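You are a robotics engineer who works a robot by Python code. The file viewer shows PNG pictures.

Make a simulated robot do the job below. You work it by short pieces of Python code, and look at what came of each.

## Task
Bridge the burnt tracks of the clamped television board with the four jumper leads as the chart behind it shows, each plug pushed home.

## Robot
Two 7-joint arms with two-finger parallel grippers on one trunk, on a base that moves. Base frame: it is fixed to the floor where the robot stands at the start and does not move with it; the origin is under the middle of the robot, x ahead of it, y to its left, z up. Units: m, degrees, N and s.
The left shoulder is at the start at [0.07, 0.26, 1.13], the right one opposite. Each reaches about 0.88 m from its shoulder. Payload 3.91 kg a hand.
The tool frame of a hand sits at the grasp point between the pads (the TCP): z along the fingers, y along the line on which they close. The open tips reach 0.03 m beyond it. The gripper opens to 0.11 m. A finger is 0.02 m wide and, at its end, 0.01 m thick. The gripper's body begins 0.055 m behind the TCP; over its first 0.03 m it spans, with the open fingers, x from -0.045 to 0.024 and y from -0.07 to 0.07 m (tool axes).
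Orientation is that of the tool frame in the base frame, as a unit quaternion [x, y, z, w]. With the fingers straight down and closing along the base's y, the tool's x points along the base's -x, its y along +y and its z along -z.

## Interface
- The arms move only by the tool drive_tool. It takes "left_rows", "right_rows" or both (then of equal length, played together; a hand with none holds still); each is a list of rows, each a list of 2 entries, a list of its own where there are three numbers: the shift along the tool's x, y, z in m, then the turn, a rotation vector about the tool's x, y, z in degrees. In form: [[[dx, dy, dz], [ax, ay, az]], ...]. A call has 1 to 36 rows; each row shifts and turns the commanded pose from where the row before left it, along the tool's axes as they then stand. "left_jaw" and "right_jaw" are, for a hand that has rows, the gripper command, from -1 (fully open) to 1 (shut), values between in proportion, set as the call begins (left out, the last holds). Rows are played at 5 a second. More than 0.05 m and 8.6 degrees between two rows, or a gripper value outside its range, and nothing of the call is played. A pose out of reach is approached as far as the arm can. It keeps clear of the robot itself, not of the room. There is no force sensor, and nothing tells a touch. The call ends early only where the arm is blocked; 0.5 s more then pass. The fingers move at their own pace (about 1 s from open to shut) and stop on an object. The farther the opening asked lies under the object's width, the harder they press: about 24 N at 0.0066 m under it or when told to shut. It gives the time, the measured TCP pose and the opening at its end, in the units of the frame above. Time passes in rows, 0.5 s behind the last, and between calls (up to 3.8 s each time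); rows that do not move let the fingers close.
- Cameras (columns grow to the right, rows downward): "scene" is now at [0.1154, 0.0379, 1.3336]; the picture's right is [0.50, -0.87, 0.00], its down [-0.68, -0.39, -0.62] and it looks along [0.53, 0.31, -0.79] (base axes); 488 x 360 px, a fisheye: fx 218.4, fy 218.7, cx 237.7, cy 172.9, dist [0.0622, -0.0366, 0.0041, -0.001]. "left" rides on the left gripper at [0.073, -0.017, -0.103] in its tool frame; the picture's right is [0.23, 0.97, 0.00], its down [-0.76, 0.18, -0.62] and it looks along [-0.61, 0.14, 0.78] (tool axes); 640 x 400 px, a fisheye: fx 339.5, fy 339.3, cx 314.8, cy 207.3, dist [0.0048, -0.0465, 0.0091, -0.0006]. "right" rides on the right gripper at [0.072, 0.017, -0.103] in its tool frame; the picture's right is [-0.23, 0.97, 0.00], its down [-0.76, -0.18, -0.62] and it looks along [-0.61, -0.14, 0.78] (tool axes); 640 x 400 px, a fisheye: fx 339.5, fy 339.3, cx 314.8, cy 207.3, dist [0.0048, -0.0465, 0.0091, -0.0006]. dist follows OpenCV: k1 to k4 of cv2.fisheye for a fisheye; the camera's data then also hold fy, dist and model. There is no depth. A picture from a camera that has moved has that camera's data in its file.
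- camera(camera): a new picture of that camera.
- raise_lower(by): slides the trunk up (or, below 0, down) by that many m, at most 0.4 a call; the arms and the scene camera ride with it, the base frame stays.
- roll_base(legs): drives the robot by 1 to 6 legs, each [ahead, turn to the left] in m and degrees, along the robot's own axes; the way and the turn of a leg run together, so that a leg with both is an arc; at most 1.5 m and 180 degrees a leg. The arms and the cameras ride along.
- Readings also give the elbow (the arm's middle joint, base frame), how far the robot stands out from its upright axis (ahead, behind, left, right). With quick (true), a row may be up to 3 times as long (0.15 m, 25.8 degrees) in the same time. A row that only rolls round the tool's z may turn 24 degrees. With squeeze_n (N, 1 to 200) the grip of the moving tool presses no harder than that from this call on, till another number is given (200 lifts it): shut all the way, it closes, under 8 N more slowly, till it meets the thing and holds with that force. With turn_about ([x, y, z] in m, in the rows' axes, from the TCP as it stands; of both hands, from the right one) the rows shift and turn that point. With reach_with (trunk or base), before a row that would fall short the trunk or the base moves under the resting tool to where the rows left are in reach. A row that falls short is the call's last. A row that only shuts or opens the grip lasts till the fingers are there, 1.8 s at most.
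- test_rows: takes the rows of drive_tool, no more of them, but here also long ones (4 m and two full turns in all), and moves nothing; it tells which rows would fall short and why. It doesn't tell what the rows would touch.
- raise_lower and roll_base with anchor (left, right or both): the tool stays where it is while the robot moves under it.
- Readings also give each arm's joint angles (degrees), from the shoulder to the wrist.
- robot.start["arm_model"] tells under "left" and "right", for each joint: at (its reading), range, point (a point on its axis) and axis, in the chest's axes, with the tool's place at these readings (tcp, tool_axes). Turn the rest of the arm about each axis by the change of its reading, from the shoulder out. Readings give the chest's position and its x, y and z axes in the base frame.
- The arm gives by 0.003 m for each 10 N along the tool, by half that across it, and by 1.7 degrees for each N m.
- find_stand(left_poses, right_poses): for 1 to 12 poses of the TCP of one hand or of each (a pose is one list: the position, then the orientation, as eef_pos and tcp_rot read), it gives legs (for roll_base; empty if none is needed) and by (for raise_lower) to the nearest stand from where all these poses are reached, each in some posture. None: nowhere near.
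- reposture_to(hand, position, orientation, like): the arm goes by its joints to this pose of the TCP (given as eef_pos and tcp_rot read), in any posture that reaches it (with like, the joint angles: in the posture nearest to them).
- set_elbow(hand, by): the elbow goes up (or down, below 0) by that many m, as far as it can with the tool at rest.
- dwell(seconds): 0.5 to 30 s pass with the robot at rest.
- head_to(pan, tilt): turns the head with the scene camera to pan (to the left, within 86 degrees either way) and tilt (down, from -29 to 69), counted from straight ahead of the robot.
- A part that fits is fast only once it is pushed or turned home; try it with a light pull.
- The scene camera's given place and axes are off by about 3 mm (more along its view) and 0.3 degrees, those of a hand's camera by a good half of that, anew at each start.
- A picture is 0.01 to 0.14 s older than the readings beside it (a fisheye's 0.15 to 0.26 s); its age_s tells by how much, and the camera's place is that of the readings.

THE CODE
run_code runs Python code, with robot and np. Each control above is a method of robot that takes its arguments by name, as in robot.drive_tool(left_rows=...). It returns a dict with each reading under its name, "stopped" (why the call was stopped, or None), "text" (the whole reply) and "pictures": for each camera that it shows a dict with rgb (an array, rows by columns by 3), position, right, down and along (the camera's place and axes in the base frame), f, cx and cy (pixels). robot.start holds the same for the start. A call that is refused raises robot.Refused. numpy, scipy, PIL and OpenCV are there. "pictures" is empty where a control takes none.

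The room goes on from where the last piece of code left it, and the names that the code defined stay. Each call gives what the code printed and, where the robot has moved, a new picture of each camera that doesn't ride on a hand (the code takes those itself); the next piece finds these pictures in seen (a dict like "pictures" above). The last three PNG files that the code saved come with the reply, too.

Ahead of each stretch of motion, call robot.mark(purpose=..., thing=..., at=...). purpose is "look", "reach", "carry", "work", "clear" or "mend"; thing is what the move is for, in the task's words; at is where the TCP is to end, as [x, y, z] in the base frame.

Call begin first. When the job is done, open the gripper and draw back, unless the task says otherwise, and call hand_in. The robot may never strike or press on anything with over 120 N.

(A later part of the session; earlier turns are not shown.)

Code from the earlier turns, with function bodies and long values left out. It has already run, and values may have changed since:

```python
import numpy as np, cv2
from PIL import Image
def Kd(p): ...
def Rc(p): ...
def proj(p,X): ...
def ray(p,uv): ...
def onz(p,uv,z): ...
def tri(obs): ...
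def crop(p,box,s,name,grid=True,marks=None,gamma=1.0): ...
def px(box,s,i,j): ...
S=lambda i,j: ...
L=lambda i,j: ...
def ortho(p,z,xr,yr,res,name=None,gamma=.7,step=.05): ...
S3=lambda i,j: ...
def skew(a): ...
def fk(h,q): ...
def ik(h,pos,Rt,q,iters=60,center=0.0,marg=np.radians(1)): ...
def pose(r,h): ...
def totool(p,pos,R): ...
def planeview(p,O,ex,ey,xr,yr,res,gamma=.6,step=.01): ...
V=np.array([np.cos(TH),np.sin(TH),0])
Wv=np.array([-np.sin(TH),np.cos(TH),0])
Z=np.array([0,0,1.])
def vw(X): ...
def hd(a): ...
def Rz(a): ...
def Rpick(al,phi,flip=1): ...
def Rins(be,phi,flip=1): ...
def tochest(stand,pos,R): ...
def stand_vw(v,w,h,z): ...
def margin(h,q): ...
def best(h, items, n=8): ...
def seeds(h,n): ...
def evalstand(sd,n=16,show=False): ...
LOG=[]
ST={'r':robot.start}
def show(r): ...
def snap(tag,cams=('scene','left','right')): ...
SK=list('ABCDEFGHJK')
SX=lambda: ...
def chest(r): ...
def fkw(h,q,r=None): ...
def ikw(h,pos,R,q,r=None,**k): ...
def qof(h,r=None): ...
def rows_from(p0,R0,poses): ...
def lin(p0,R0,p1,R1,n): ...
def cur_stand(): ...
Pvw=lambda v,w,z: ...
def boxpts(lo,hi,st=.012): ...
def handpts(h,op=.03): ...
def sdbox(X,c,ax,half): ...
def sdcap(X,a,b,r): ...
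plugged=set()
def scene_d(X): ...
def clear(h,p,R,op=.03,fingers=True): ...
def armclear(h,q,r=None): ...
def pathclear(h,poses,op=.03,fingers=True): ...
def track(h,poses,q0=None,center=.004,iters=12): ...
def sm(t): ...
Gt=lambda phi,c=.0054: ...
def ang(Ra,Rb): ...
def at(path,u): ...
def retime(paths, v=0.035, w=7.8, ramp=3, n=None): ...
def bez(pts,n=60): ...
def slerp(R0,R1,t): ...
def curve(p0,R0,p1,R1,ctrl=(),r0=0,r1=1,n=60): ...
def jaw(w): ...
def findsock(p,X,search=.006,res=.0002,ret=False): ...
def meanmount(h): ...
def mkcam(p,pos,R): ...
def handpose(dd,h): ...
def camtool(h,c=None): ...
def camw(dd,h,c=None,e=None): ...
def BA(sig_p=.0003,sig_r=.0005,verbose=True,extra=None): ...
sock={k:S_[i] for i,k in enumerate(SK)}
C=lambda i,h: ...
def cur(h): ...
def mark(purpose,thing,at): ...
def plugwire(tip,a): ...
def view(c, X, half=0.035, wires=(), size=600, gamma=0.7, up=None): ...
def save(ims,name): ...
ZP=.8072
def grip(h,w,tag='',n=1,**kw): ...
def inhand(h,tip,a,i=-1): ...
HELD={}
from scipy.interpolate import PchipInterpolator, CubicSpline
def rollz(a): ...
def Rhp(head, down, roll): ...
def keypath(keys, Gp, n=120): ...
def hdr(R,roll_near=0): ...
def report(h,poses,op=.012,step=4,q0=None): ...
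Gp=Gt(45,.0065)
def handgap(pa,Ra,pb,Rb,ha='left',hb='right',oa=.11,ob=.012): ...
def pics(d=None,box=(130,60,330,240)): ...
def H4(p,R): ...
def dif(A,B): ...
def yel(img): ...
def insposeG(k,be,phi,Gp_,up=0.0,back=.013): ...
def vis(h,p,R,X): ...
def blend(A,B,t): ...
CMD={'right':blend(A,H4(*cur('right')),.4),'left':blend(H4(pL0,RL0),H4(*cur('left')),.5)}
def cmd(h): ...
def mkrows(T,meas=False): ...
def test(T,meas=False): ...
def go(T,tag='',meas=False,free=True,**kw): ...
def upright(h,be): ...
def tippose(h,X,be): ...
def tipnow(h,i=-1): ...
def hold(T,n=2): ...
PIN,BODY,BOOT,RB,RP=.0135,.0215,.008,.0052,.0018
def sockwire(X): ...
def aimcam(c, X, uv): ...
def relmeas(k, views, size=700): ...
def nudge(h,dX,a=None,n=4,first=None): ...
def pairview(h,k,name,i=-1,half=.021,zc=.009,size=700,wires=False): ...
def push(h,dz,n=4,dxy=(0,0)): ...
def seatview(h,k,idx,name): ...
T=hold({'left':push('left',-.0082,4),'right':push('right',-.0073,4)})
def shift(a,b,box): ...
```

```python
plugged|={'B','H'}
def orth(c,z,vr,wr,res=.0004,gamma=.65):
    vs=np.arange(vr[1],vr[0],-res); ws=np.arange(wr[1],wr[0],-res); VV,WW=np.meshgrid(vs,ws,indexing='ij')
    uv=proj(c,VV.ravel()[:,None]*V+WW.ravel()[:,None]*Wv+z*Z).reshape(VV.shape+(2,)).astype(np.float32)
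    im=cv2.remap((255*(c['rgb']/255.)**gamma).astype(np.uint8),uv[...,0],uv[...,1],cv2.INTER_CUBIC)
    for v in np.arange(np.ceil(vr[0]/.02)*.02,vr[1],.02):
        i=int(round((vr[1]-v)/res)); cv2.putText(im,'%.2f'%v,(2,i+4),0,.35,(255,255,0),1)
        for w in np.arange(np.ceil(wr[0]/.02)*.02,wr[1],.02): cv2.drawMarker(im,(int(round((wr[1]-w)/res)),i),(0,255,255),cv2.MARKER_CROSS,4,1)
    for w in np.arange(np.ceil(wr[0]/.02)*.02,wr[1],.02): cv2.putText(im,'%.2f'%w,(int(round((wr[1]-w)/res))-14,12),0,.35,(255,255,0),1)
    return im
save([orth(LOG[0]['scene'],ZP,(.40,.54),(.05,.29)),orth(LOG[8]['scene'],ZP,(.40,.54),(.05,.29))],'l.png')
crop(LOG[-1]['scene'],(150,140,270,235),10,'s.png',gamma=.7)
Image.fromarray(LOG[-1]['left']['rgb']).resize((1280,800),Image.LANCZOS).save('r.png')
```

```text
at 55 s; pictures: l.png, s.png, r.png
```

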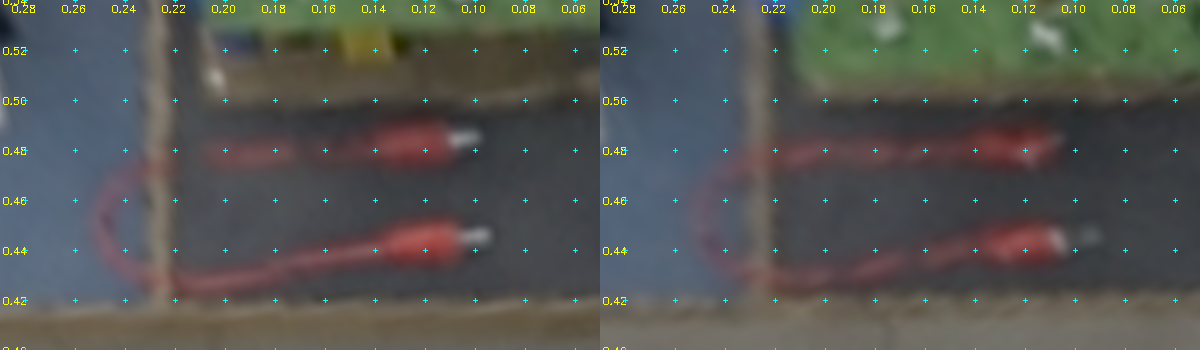

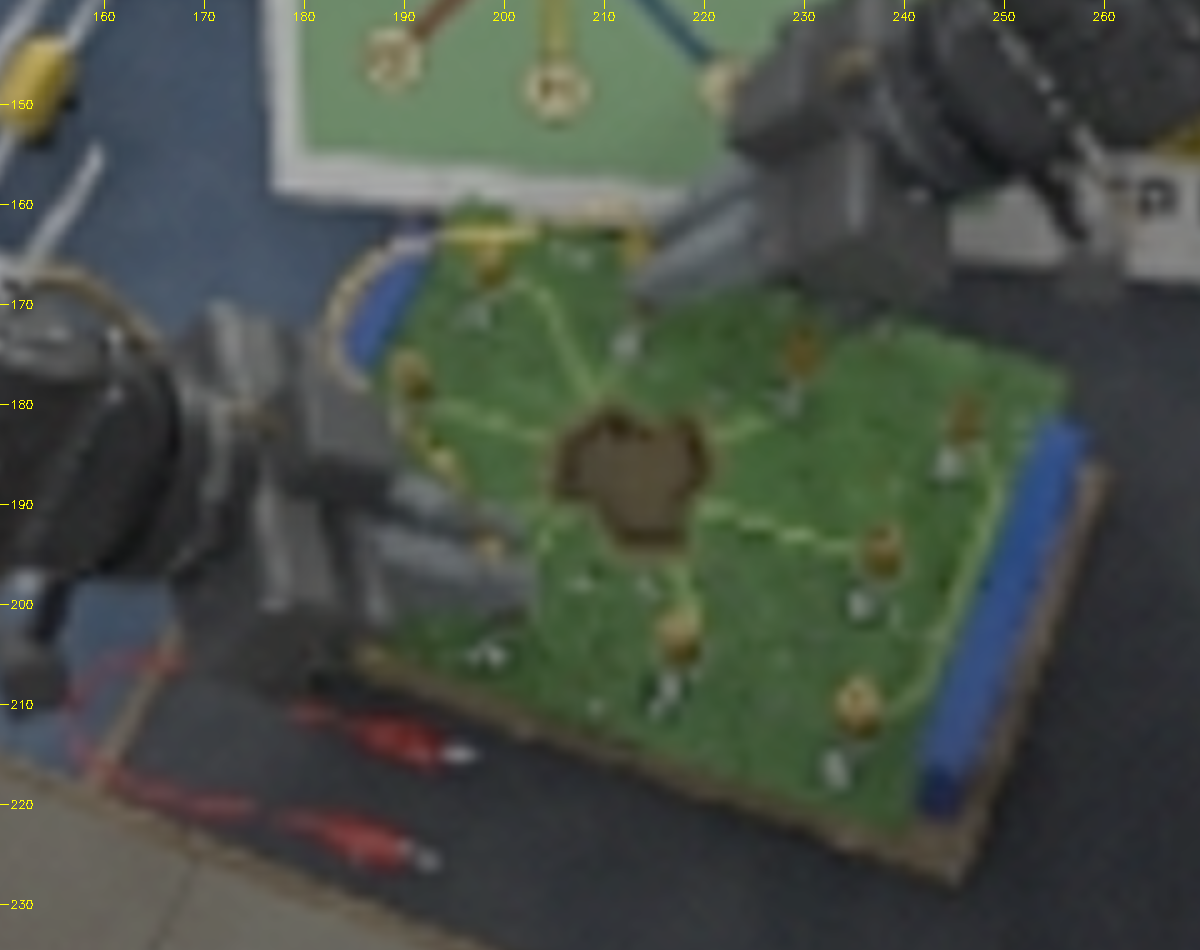

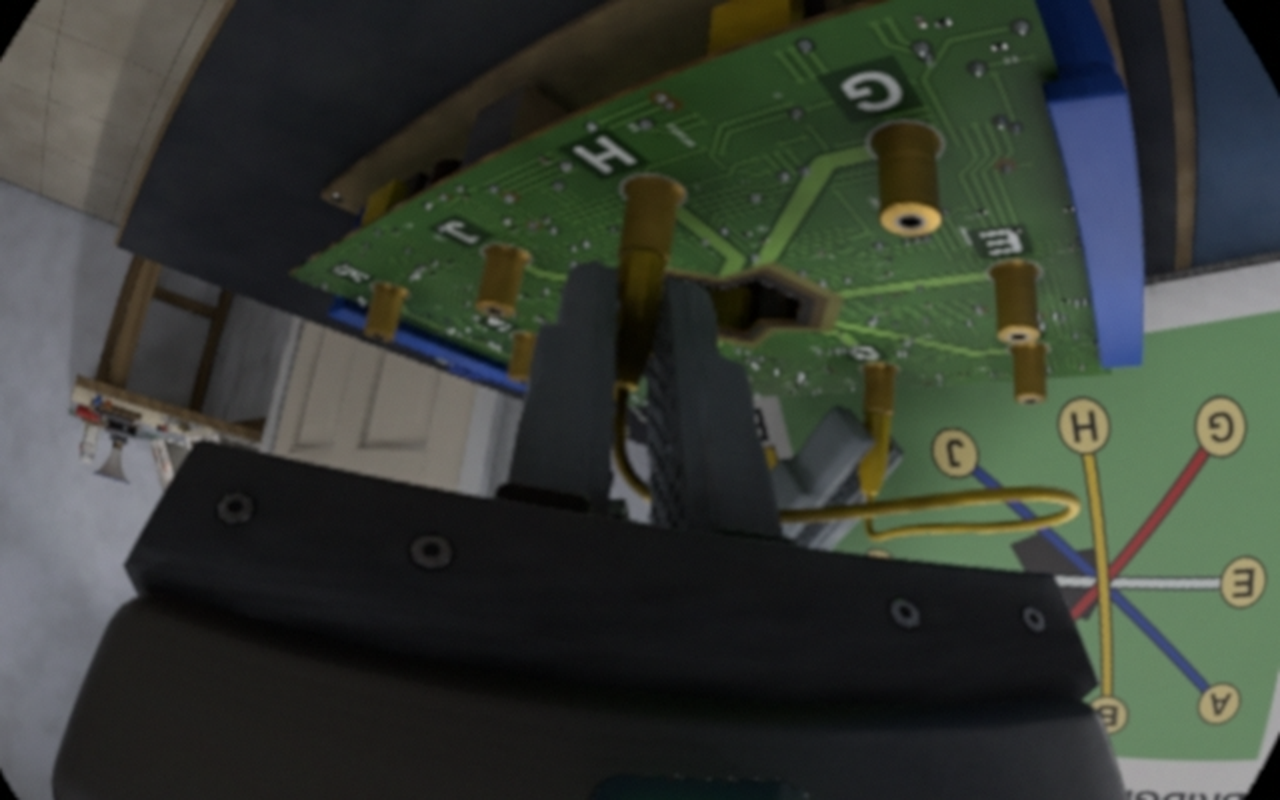

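```python
def dens(pts,n=200):
    pts=np.array(pts,float); s=np.r_[0,np.cumsum(np.linalg.norm(np.diff(pts,axis=0),axis=1))]; return PchipInterpolator(s,pts)(np.linspace(0,s[-1],n))
def curvetri(c1,p1,c2,p2,n=16):
    d1=ray(c1,dens(p1,120)); d2=ray(c2,dens(p2,240)); b=c2['position']-c1['position']
    Nn=np.cross(d1[:,None],d2[None]); D=np.abs(Nn@b)/np.linalg.norm(Nn,axis=2)
    A_=D.copy(); A_[0,1:]=np.cumsum(D[0])[1:]; A_[1:,0]=np.cumsum(D[:,0])[1:]
    for i in range(1,len(d1)):
        for j in range(1,len(d2)): A_[i,j]=D[i,j]+min(A_[i-1,j],A_[i,j-1],A_[i-1,j-1])
    i,j=len(d1)-1,len(d2)-1; m={}
    while i>0 and j>0:
        m[i]=j; i,j=min([(i-1,j),(i,j-1),(i-1,j-1)],key=lambda q:A_[q])
    out=[]
    for i in np.linspace(1,len(d1)-1,n).astype(int):
        t=np.linalg.lstsq(np.c_[d1[i],-d2[m[i]]],b,rcond=None)[0]; out.append(c1['position']+t[0]*d1[i])
    return np.array(out)
pl_=[px((0,0),2,*q) for q in [(622,390),(625,460),(650,497),(715,517),(780,518),(900,505),(1000,493),(1060,497),(1078,510),(1050,527),(950,530),(880,535),(870,525),(872,495)]]
ps_=[px((150,140),10,*q) for q in [(490,545),(455,480),(410,420),(350,375),(332,325),(360,265),(420,240),(540,232),(590,207),(630,210),(635,240)]]
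YC=curvetri(C(-1,'left'),pl_,LOG[-1]['scene'],ps_,20)
print(np.array([np.r_[vw(x),x[2]] for x in YC]).round(3)); print({k:vw(sock[k]).tolist() for k in SK})
```

```text
[[0.525 0.094 0.906]
 [0.525 0.096 0.915]
 [0.527 0.099 0.923]
 [0.53  0.104 0.927]
 [0.535 0.111 0.929]
 [0.54  0.119 0.928]
 [0.544 0.126 0.927]
 [0.548 0.133 0.926]
 [0.55  0.14  0.924]
 [0.553 0.148 0.923]
 [0.556 0.156 0.921]
 [0.561 0.164 0.919]
 [0.568 0.172 0.918]
 [0.582 0.18  0.919]
 [0.609 0.172 0.921]
 [0.62  0.157 0.92 ]
 [0.625 0.143 0.92 ]
 [0.632 0.128 0.92 ]
 [0.652 0.108 0.919]
 [0.657 0.101 0.904]]
{'A': [0.649, 0.161], 'B': [0.658, 0.101], 'C': [0.655, 0.036], 'D': [0.647, -0.029], 'E': [0.591, 0.165], 'F': [0.587, -0.02], 'G': [0.53, 0.154], 'H': [0.524, 0.094], 'J': [0.531, 0.033], 'K': [0.527, -0.033]}
at 55 s; pictures: none, as the robot has not moved
```

```python
alr=-84+22.3; shr=Pvw(.4445,.1075,ZP)
Rr1=Rpick(alr,45); gpre=shr-.013*hd(alr)+.065*Z
G45=Gt(45,.005)
p0,R0=cmd('left'); g0=p0+R0@G45; h0=hdr(R0,-180); print(h0,vw(g0),g0[2])
keysL=[(0,g0,*h0),(.14,g0-.05*R0[:,2],h0[0],h0[1],h0[2]),(.45,Pvw(.462,.15,.965),-42,50,-125),(.8,Pvw(.445,.135,.925),-57,46,-35),(1,gpre,alr,45,0)]
p0,R0=cmd('right'); g0=p0+R0@G45; h0=hdr(R0,180); print(h0,vw(g0),g0[2])
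keysR=[(0,g0,*h0),(.14,g0-.05*R0[:,2],*h0),(.6,Pvw(.63,-.05,1.02),120,50,180),(1,Pvw(.63,-.05,1.02),120,50,180)]
T=hold(retime({'left':keypath(keysL,G45),'right':keypath(keysR,G45)},v=.022,w=8.3,ramp=2),2)
report('left',T['left'],.034); report('right',T['right'],.034); print(test(T))
print('gap',min(handgap(*a,*b,oa=.034,ob=.034) for a,b in zip(T['left'],T['right'])))
def cableclear(h,poses,cab,op=.034):
    X0=np.vstack(handpts(h,op)); cab=dens(cab,60); return [round(float(np.linalg.norm((X0@R.T+p)[:,None]-cab[None],axis=2).min()),3) for p,R in poses]
print(cableclear('left',T['left'],YC)); print(cableclear('right',T['right'][:10],YC))
print('at grasp',clear('left',shr-.013*hd(alr)-Rr1@G45,Rr1,.034))
```

```text
(np.float64(-27.210142403432517), np.float64(50.81504377880203), np.float64(-179.31092269361906)) [0.53  0.088] 0.8902702980456565
(np.float64(130.10898072970713), np.float64(43.354788007814015), np.float64(179.7483786185734)) [0.658 0.1  ] 0.8823910337662187
left n 32 err 0.0 margin 26.4
[[  69.   31. -103.  102.  -31.  -10.   65.]
 [  75.   40. -102.  111.  -35.   -5.   59.]
 [  79.   43. -105.  110.  -37.    4.   26.]
 [  82.   43. -107.  108.  -37.   11.   -7.]
 [  83.   41. -110.  106.  -36.   15.  -41.]
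 [  82.   40. -113.  104.  -34.   19.  -74.]
 [  81.   37. -116.  101.  -32.   22. -108.]
 [  78.   32. -121.   95.  -28.   24. -142.]
 [  77.   32. -120.   94.  -28.   24. -143.]]
{'table': 0.067, 'board': 0.024, 'chart': 0.2, 'wall': 0.438, 'rods': 0.087, 'sock': 0.01} {'table': 0.17, 'board': 0.134, 'chart': 0.274, 'wall': 0.503, 'rods': 0.142, 'sock': 0.135}
right n 32 err 0.0 margin 20.8
[[  70.   25. -106.   79.  -20.    7.   65.]
 [  75.   37. -104.   95.  -24.    2.   68.]
 [  78.   44. -102.  109.  -30.   -6.   75.]
 [  82.   49. -101.  119.  -35.  -12.   83.]
 [  83.   50. -101.  123.  -38.  -14.   87.]
 [  83.   50. -101.  123.  -38.  -14.   87.]
 [  83.   50. -101.  123.  -38.  -14.   87.]
 [  83.   50. -101.  123.  -38.  -14.   87.]
 [  83.   50. -100.  123.  -38.  -14.   87.]]
{'table': 0.07, 'board': 0.014, 'chart': 0.056, 'wall': 0.219, 'rods': 0.159, 'sock': 0.01} {'table': 0.168, 'board': 0.113, 'chart': 0.092, 'wall': 0.135, 'rods': 0.313, 'sock': 0.108}
every row is in reach
gap 0.08
[0.006, 0.006, 0.006, 0.019, 0.032, 0.042, 0.051, 0.057, 0.063, 0.067, 0.07, 0.071, 0.072, 0.072, 0.073, 0.073, 0.074, 0.076, 0.076, 0.077, 0.075, 0.073, 0.069, 0.066, 0.063, 0.06, 0.058, 0.058, 0.06, 0.061, 0.061, 0.061]
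[0.021, 0.02, 0.032, 0.047, 0.063, 0.078, 0.092, 0.104, 0.116, 0.128]
at grasp {'table': 0.002, 'board': 0.0, 'chart': 0.211, 'wall': 0.499, 'rods': 0.04, 'sock': 0.029}
at 55 s; pictures: scene
```

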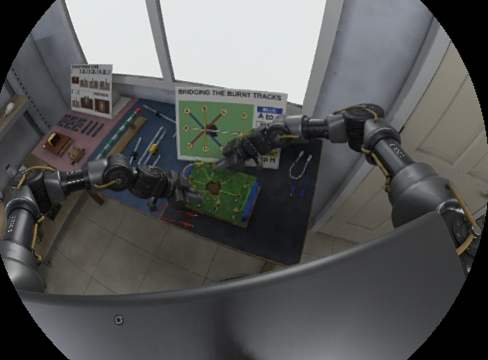

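```python
Z0=[[[0,0,0],[0,0,0]]]
def openboth(w=.034):
    r=robot.drive_tool(left_rows=Z0,right_rows=Z0,left_jaw=jaw(w),right_jaw=jaw(w)); ST['r']=r; show(r)
mark('clear','yellow jumper lead',T['right'][-1][0]); openboth()
mark('reach','first plug of the red jumper lead',shr-.013*hd(alr)-Rr1@G45)
r=go(T,'r pre'); pics()
```

```text
t 57.1 stopped None base [0.206, -0.1239, 54.7] chest [0.2069, -0.1238, 1.3256]
  left [0.4364, 0.2929, 0.9053] [0.225, 0.915, -0.077, 0.325] 0.0347 [68.5, 31.1, -102.9, 101.8, -31.2, -9.8, 65.2]
  right [0.5878, 0.3233, 0.8966] [0.834, -0.386, -0.357, -0.168] 0.0339 [69.9, 25.2, -106.3, 78.9, -19.5, 6.4, 64.8]
t 63.6 stopped None base [0.206, -0.1239, 54.7] chest [0.2078, -0.1251, 1.3284]
  left [0.3572, 0.2921, 0.8953] [0.794, -0.473, 0.328, 0.195] 0.0347 [79.6, 31.2, -125.0, 94.5, -23.4, 24.5, -141.2]
  right [0.6132, 0.1732, 1.037] [0.814, -0.47, -0.294, -0.17] 0.0339 [86.4, 49.8, -105.6, 123.2, -34.9, -13.6, 87.6]
LOG 19
   left to aim [ 0.44  1.25 -0.4 ] [0.15 0.16 0.23] to cmd [ 0.44  1.25 -0.4 ] [0.15 0.16 0.23]
   right to aim [ 0.8  -1.03  0.97] [-0.07 -0.22 -0.06] to cmd [ 0.8  -1.03  0.97] [-0.07 -0.22 -0.06]
at 64 s; pictures: scene, r.png, l.png, s.png
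```

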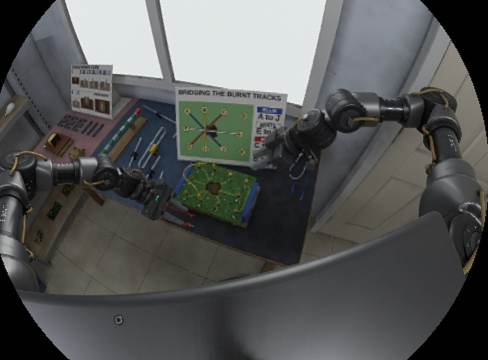

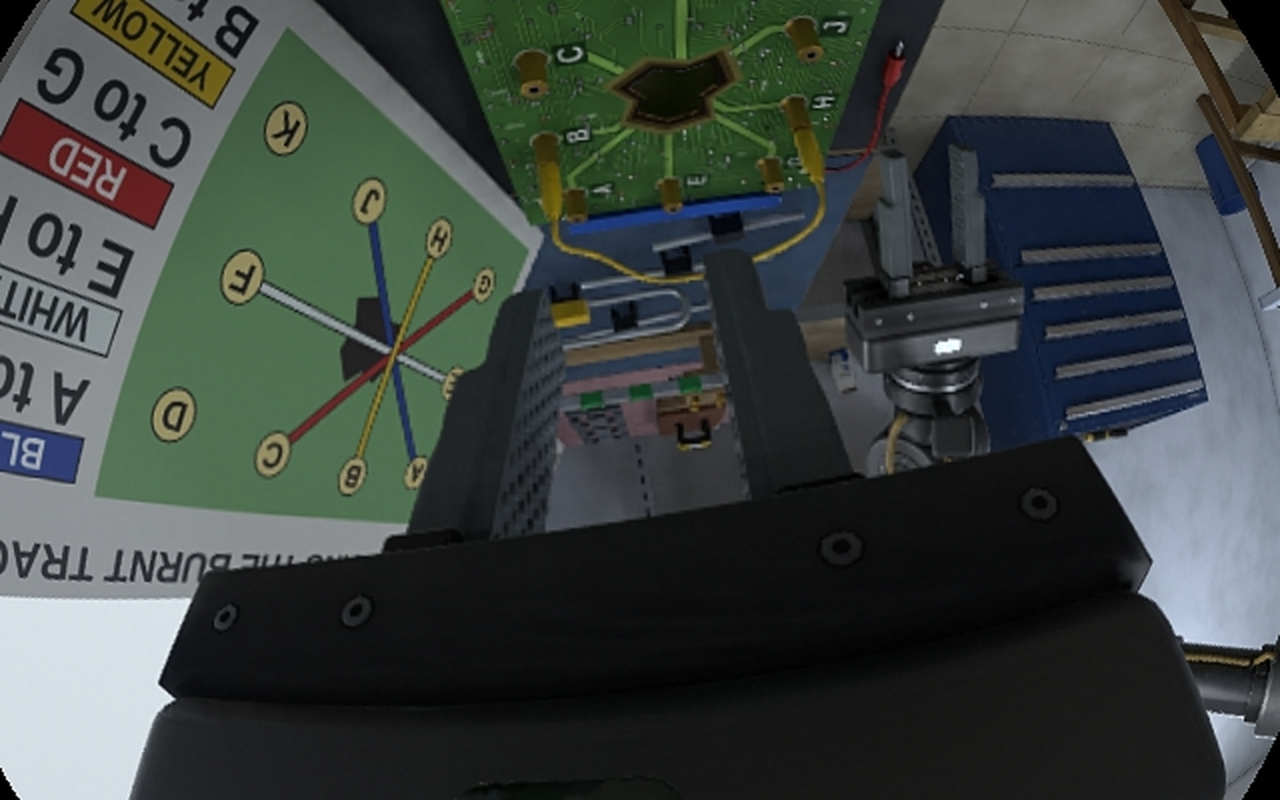

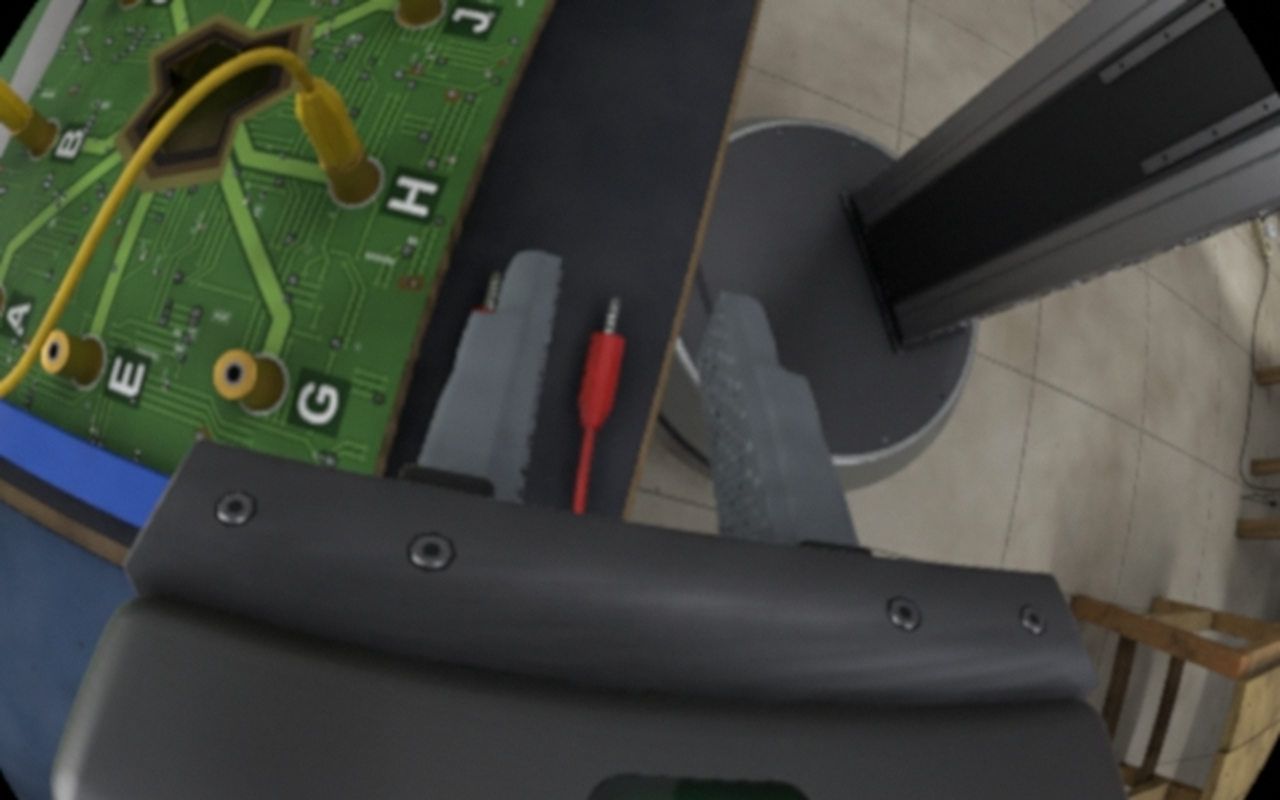

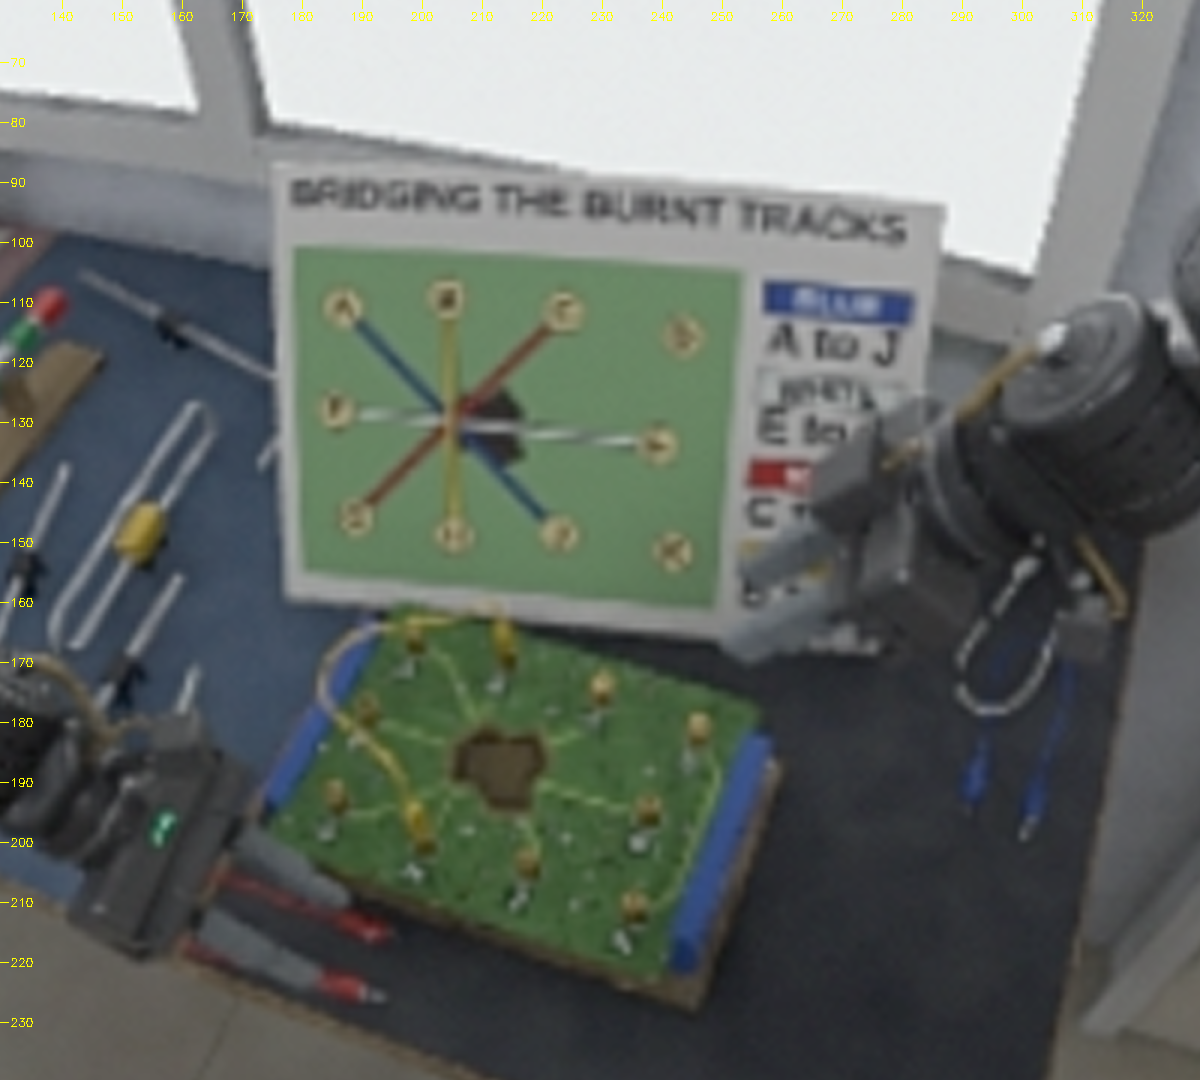

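```python
def Cc(h,i=-1):
    # camera placed by the filtered commanded pose (free hand only)
    M=CMD[h]; t=camtool(h); return mkcam(LOG[i][h],M[:3,3]+M[:3,:3]@t['position'],M[:3,:3]@Rc(t))
c=Cc('left')
VW=[]; save([view(c,shr-.006*hd(alr),.035,up=hd(alr)),view(c,shr-.006*hd(alr),.035,plugwire(shr+PIN*hd(alr),hd(alr)),up=hd(alr))],'l.png')
save([orth(c,.853,(.46,.62),(.06,.26)),orth(C(16,'left'),.853,(.46,.62),(.06,.26))],'r.png')
save([orth(LOG[0]['scene'],.853,(.46,.62),(.06,.26)),orth(C(1,'right'),.858,(.46,.72),(.06,.26))[250:650]],'s.png')
```

```text
at 64 s; pictures: l.png, r.png, s.png
```

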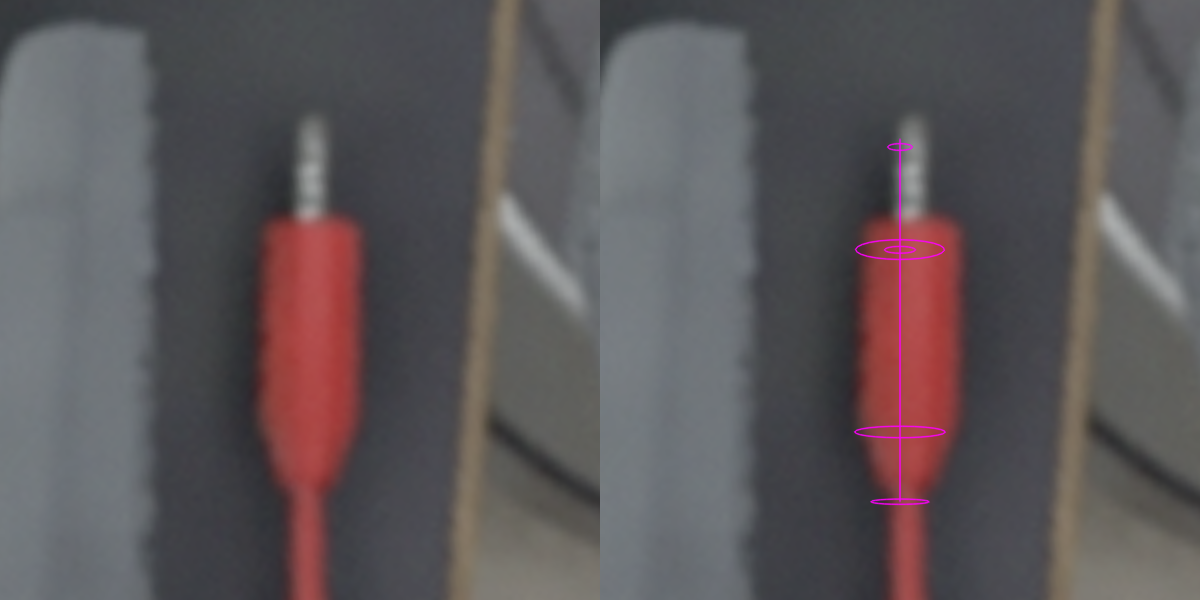

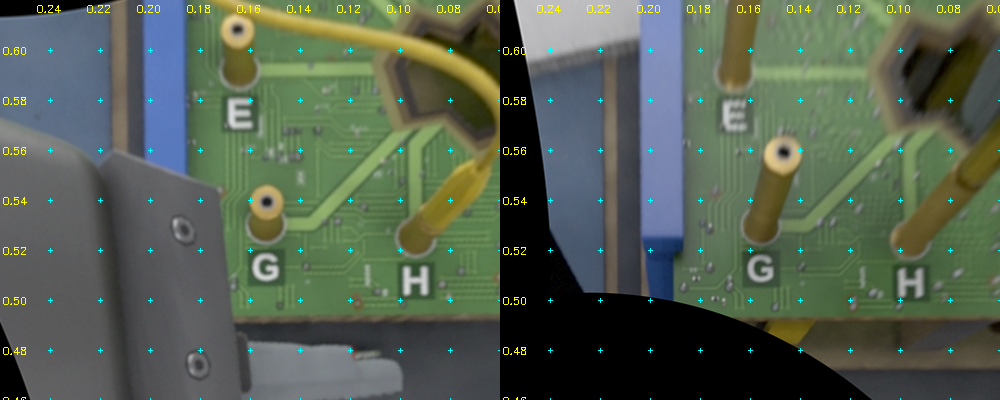

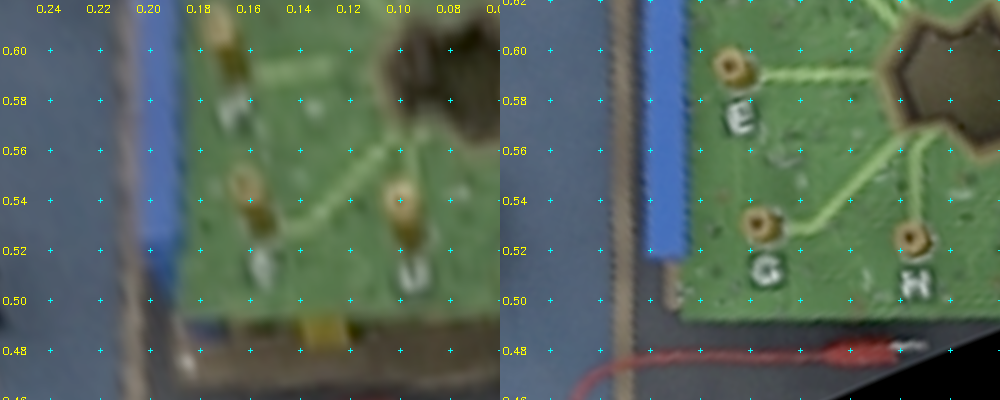

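```python
_old=scene_d
def scene_d(X):
    d=_old(X)
    d['board']=np.minimum(np.minimum(sdbox(X,Pvw(.587,.065,.827),[V,Wv,Z],np.array([.095,.127,.027])),sdbox(X,Pvw(.589,.065,.83),[V,Wv,Z],np.array([.072,.139,.03]))),sdbox(X,Pvw(.587,.065,.805),[V,Wv,Z],np.array([.092,.148,.007])))
    return d
PIN,BODY,BOOT=.014,.022,.008
def ontable(vi,psh,pre,size=600):
    c,back=VW[vi]; s,e=onz(c,[back(psh[0]%size,psh[1]),back(pre[0]%size,pre[1])],ZP); a=s-e; return s,np.degrees(np.arctan2(a[1],a[0])),np.linalg.norm(a)
shr,alr,L_=ontable(0,(312.5,226),(308,488)); print(shr.round(4),vw(shr),alr,L_)
Rg=Rpick(alr+1,45); pg=shr-.013*hd(alr)-Rg@Gt(45,.0056); print(clear('left',pg,Rg,.034))
p0,R0=cmd('left')
T=hold(retime({'left':curve(p0,R0,pg,Rg,[pg+.03*Z],0,.7)},v=.018,ramp=2)); print(pathclear('left',T['left'],.034))
r=go(T,'r at')
c=C(-1,'left'); wires=plugwire(shr+PIN*hd(alr),hd(alr))
VW=[]; save([view(c,shr-.008*hd(alr),.035,up=hd(alr)),view(Cc('left'),shr-.008*hd(alr),.035,wires,up=hd(alr))],'l.png')
save([view(C(-1,'right'),shr,.05,gamma=.5)],'r.png')
```

```text
[0.3705 0.2649 0.8072] [0.443 0.105] -62.73856131739498 0.0308275747414921
{'table': 0.002, 'board': 0.0, 'chart': 0.213, 'wall': 0.5, 'rods': 0.042, 'sock': 0.028}
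{'table': 0.002, 'board': 0.0, 'chart': 0.213, 'wall': 0.499, 'rods': 0.042, 'sock': 0.028}
t 65.3 stopped None base [0.206, -0.1239, 54.7] chest [0.2078, -0.1253, 1.3284]
  left [0.356, 0.2906, 0.8305] [0.793, -0.473, 0.329, 0.196] 0.0347 [71.9, 27.4, -126.2, 84.3, -20.3, 26.5, -145.8]
  right [0.6132, 0.1731, 1.037] [0.814, -0.47, -0.294, -0.17] 0.0339 [86.4, 49.8, -105.6, 123.2, -34.9, -13.6, 87.6]
LOG 20
   left to aim [-1.41  1.08  1.1 ] [-0.08  0.1   0.09] to cmd [-1.41  1.08  1.1 ] [-0.08  0.1   0.09]
at 65 s; pictures: scene, l.png, r.png
```

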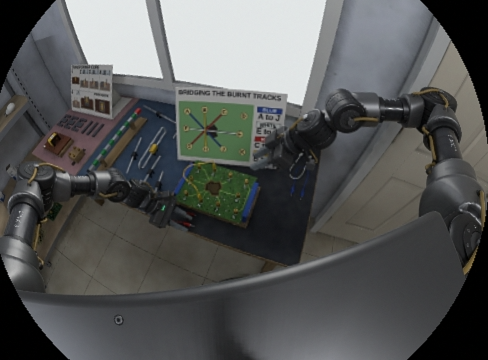

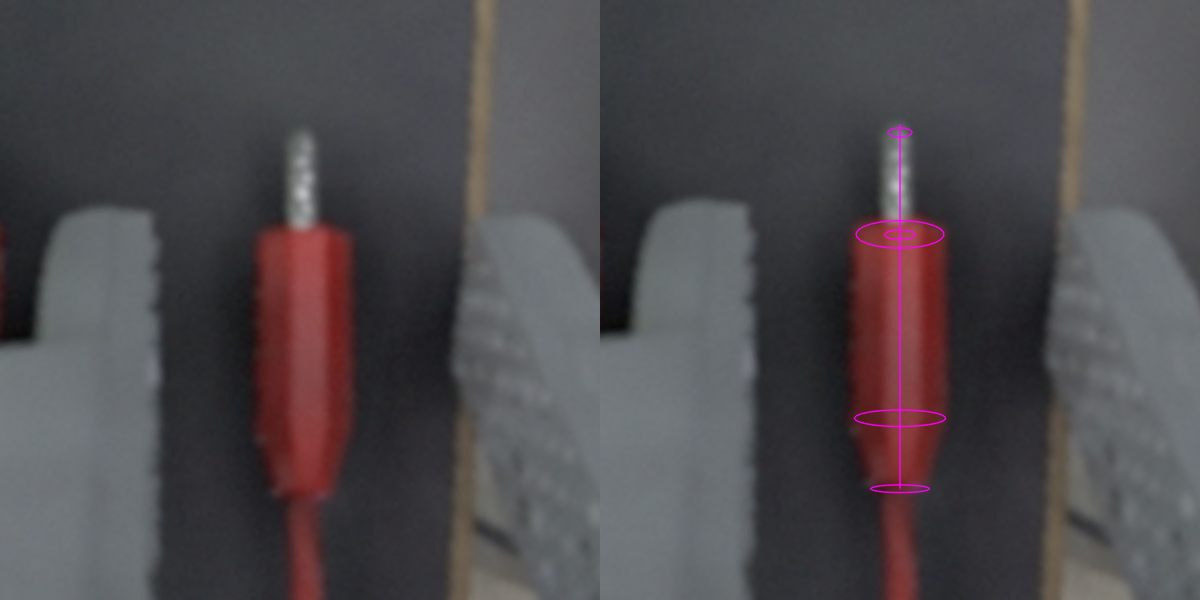

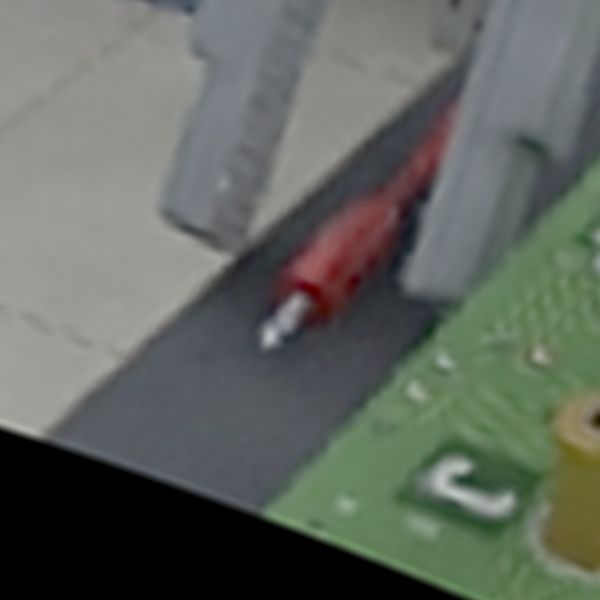

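```python
r=grip('left',0,'r closed',n=2)
VW=[]; save([view(Cc('left'),shr-.008*hd(alr),.035,up=hd(alr)),view(Cc('left'),shr-.008*hd(alr),.035,wires,up=hd(alr))],'l.png')
corner=Pvw(.493,.19,.853); circ=[corner+.002*np.array([[1,0,0],[0,1,0],[-1,0,0],[0,-1,0],[1,0,0]])]
save([view(C(-1,'right'),corner,.07,circ,gamma=.5),view(LOG[-1]['scene'],corner,.1,circ,gamma=.5)],'r.png')
p,R=cmd('left'); print('corner in tool',(R.T@(corner-p)).round(3))
```

```text
t 66.3 stopped None base [0.2059, -0.1239, 54.7] chest [0.2069, -0.1248, 1.3277]
  left [0.3556, 0.2903, 0.8305] [0.793, -0.474, 0.328, 0.197] 0.0089 [71.9, 27.4, -126.2, 84.3, -20.3, 26.6, -145.7]
  right [0.6128, 0.173, 1.0371] [0.814, -0.47, -0.294, -0.17] 0.0339 [86.4, 49.8, -105.6, 123.2, -34.9, -13.6, 87.6]
LOG 21
corner in tool [-0.021 -0.058 -0.053]
at 66 s; pictures: scene, l.png, r.png
```

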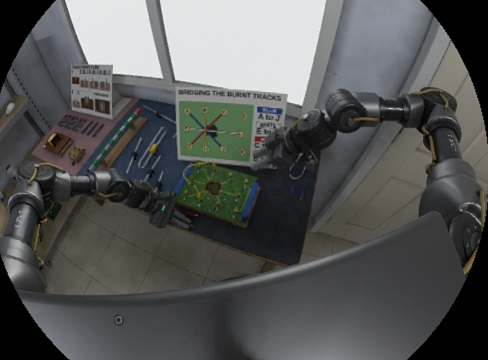

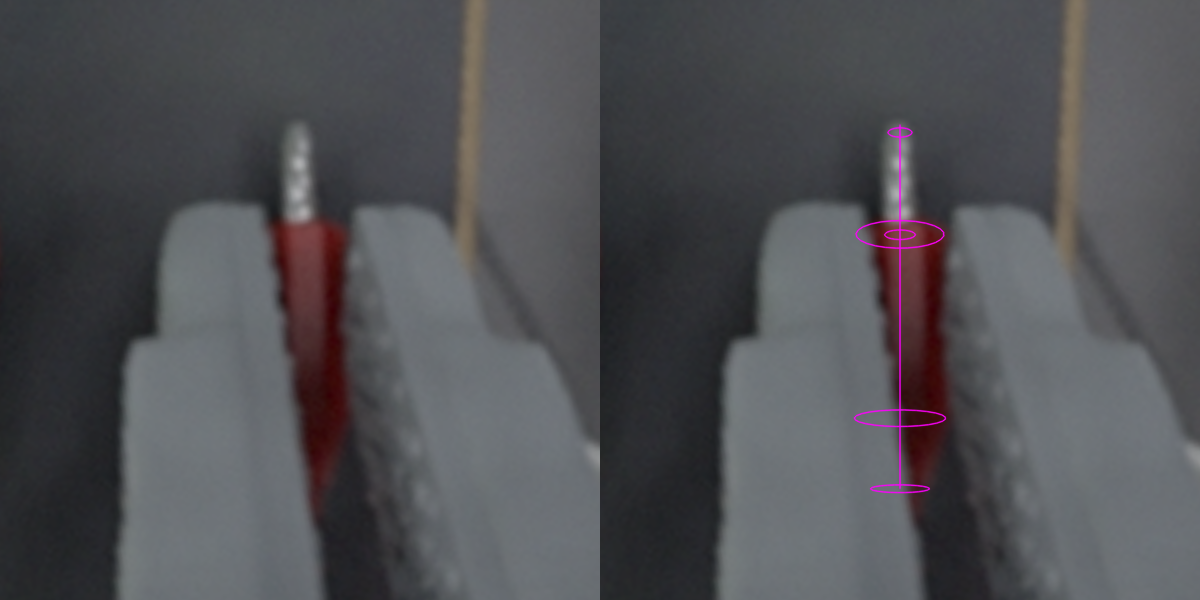

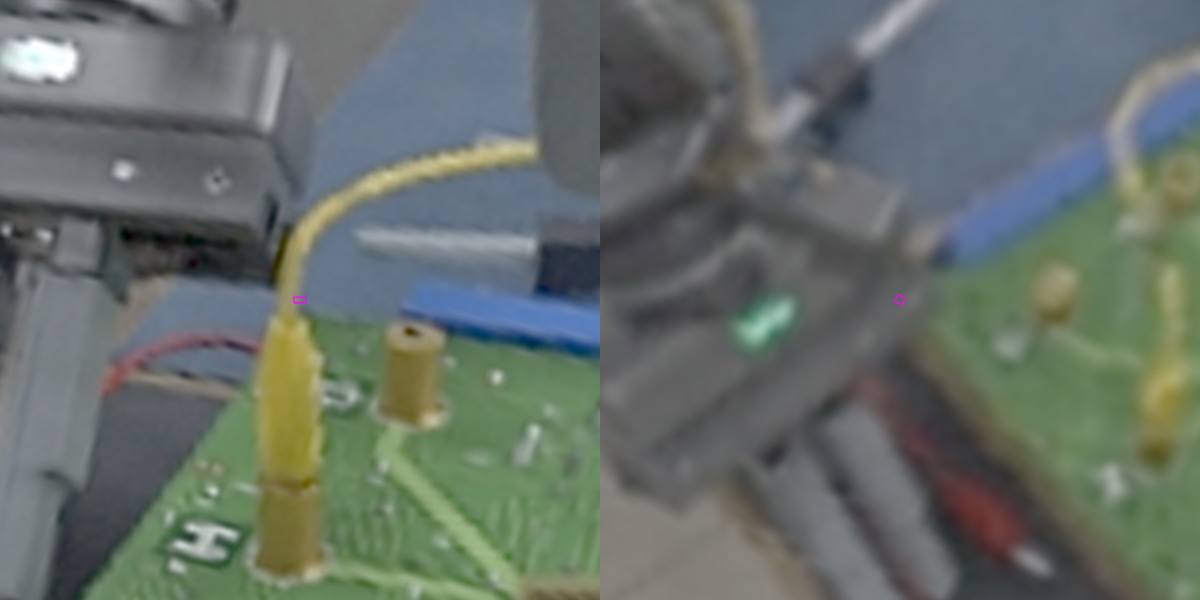

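```python
p0,R0=cmd('left'); HELD['left']=(R0.T@(shr+PIN*hd(alr)-p0),R0.T@hd(alr)); t_,a_=HELD['left']; t_[1]=0; a_[1]=0; print(HELD['left'])
g0=p0+R0@Gp; h0=hdr(R0); print(h0,vw(g0))
keys=[(0,g0,*h0),(.1,g0+.06*Z-.008*V,h0[0],45,0),(.3,Pvw(.44,.115,1.02),-68,45,-8),(.48,Pvw(.455,.11,1.18),-70,45,-35),(.72,Pvw(.52,.105,1.25),-60,53,-105),(1,Pvw(.585,.10,1.25),-48,65,-180)]
T=retime({'left':keypath(keys,Gp)},v=.03,w=8.4,ramp=4)
qs=report('left',T['left']); print(test(T) if len(T['left'])<=36 else 'long')
print(min(handgap(p,R,*cur('right'),oa=.012,ob=.034) for p,R in T['left']))
rw=np.array(mkrows(T)['left_rows']); print(np.linalg.norm(rw,axis=2).max(0))
if len(T['left'])<=36 and margin('left',qs).min()>8:
    mark('carry','red jumper lead',T['left'][-1][0]); r=go(T,'r lifted'); pics()
```

```text
(array([0.01315237, 0.        , 0.04570815]), array([0.70688563, 0.        , 0.70710092]))
(np.float64(-61.74963913747372), np.float64(44.991938868180135), np.float64(-0.05328138803489887)) [0.442 0.118]
left n 37 err 0.0 margin 15.4
[[  72.   27. -126.   84.  -21.   27. -146.]
 [  81.   33. -122.   99.  -27.   23. -141.]
 [  93.   36. -116.  107.  -36.   30. -128.]
 [ 103.   37. -107.  111.  -43.   39. -105.]
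 [ 109.   35. -100.  107.  -49.   46.  -70.]
 [ 112.   31.  -97.  102.  -54.   45.  -38.]
 [ 113.   27.  -95.   98.  -58.   43.   -7.]
 [ 113.   23.  -94.   94.  -62.   39.   23.]
 [ 114.   19.  -94.   89.  -67.   36.   54.]
 [ 115.   16.  -95.   87.  -68.   35.   69.]]
{'table': 0.003, 'board': 0.001, 'chart': 0.213, 'wall': 0.356, 'rods': 0.042, 'sock': 0.029} {'table': 0.106, 'board': 0.089, 'chart': 0.25, 'wall': 0.387, 'rods': 0.08, 'sock': 0.114}
long
0.211
[0.02919646 8.17494026]
at 66 s; pictures: none, as the robot has not moved
```

```python
keys[-1]=(1,Pvw(.58,.10,1.25),-48,62,-180)
T=retime({'left':keypath(keys,Gp)},v=.03,w=8.4,ramp=4,n=36)
rw=np.array(mkrows(T)['left_rows']); print(np.linalg.norm(rw,axis=2).max(0))
mark('carry','red jumper lead',T['left'][-1][0]); r=go(T,'r lifted')
```

```text
[0.03005575 8.4155263 ]
t 73.7 stopped None base [0.206, -0.1239, 54.7] chest [0.2062, -0.1245, 1.3286]
  left [0.4879, 0.3236, 1.2688] [0.396, 0.886, -0.097, 0.219] 0.009 [110.5, 18.5, -88.3, 88.8, -71.5, 32.3, 68.5]
  right [0.6134, 0.1732, 1.0368] [0.814, -0.47, -0.294, -0.17] 0.0339 [86.4, 49.8, -105.6, 123.2, -34.9, -13.6, 87.6]
LOG 22
   left to aim [ 0.67 -0.27  0.17] [0.18 0.05 0.09] to cmd [ 0.67 -0.27  0.17] [0.18 0.05 0.09]
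at 74 s; pictures: scene
```

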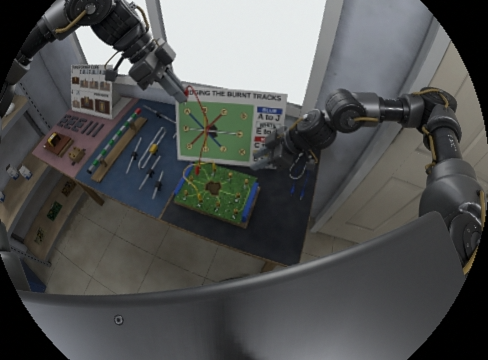

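```python
d=snap('r hang'); print(len(LOG)-1); pics()
```

```text
23
at 76 s; pictures: r.png, l.png, s.png
```

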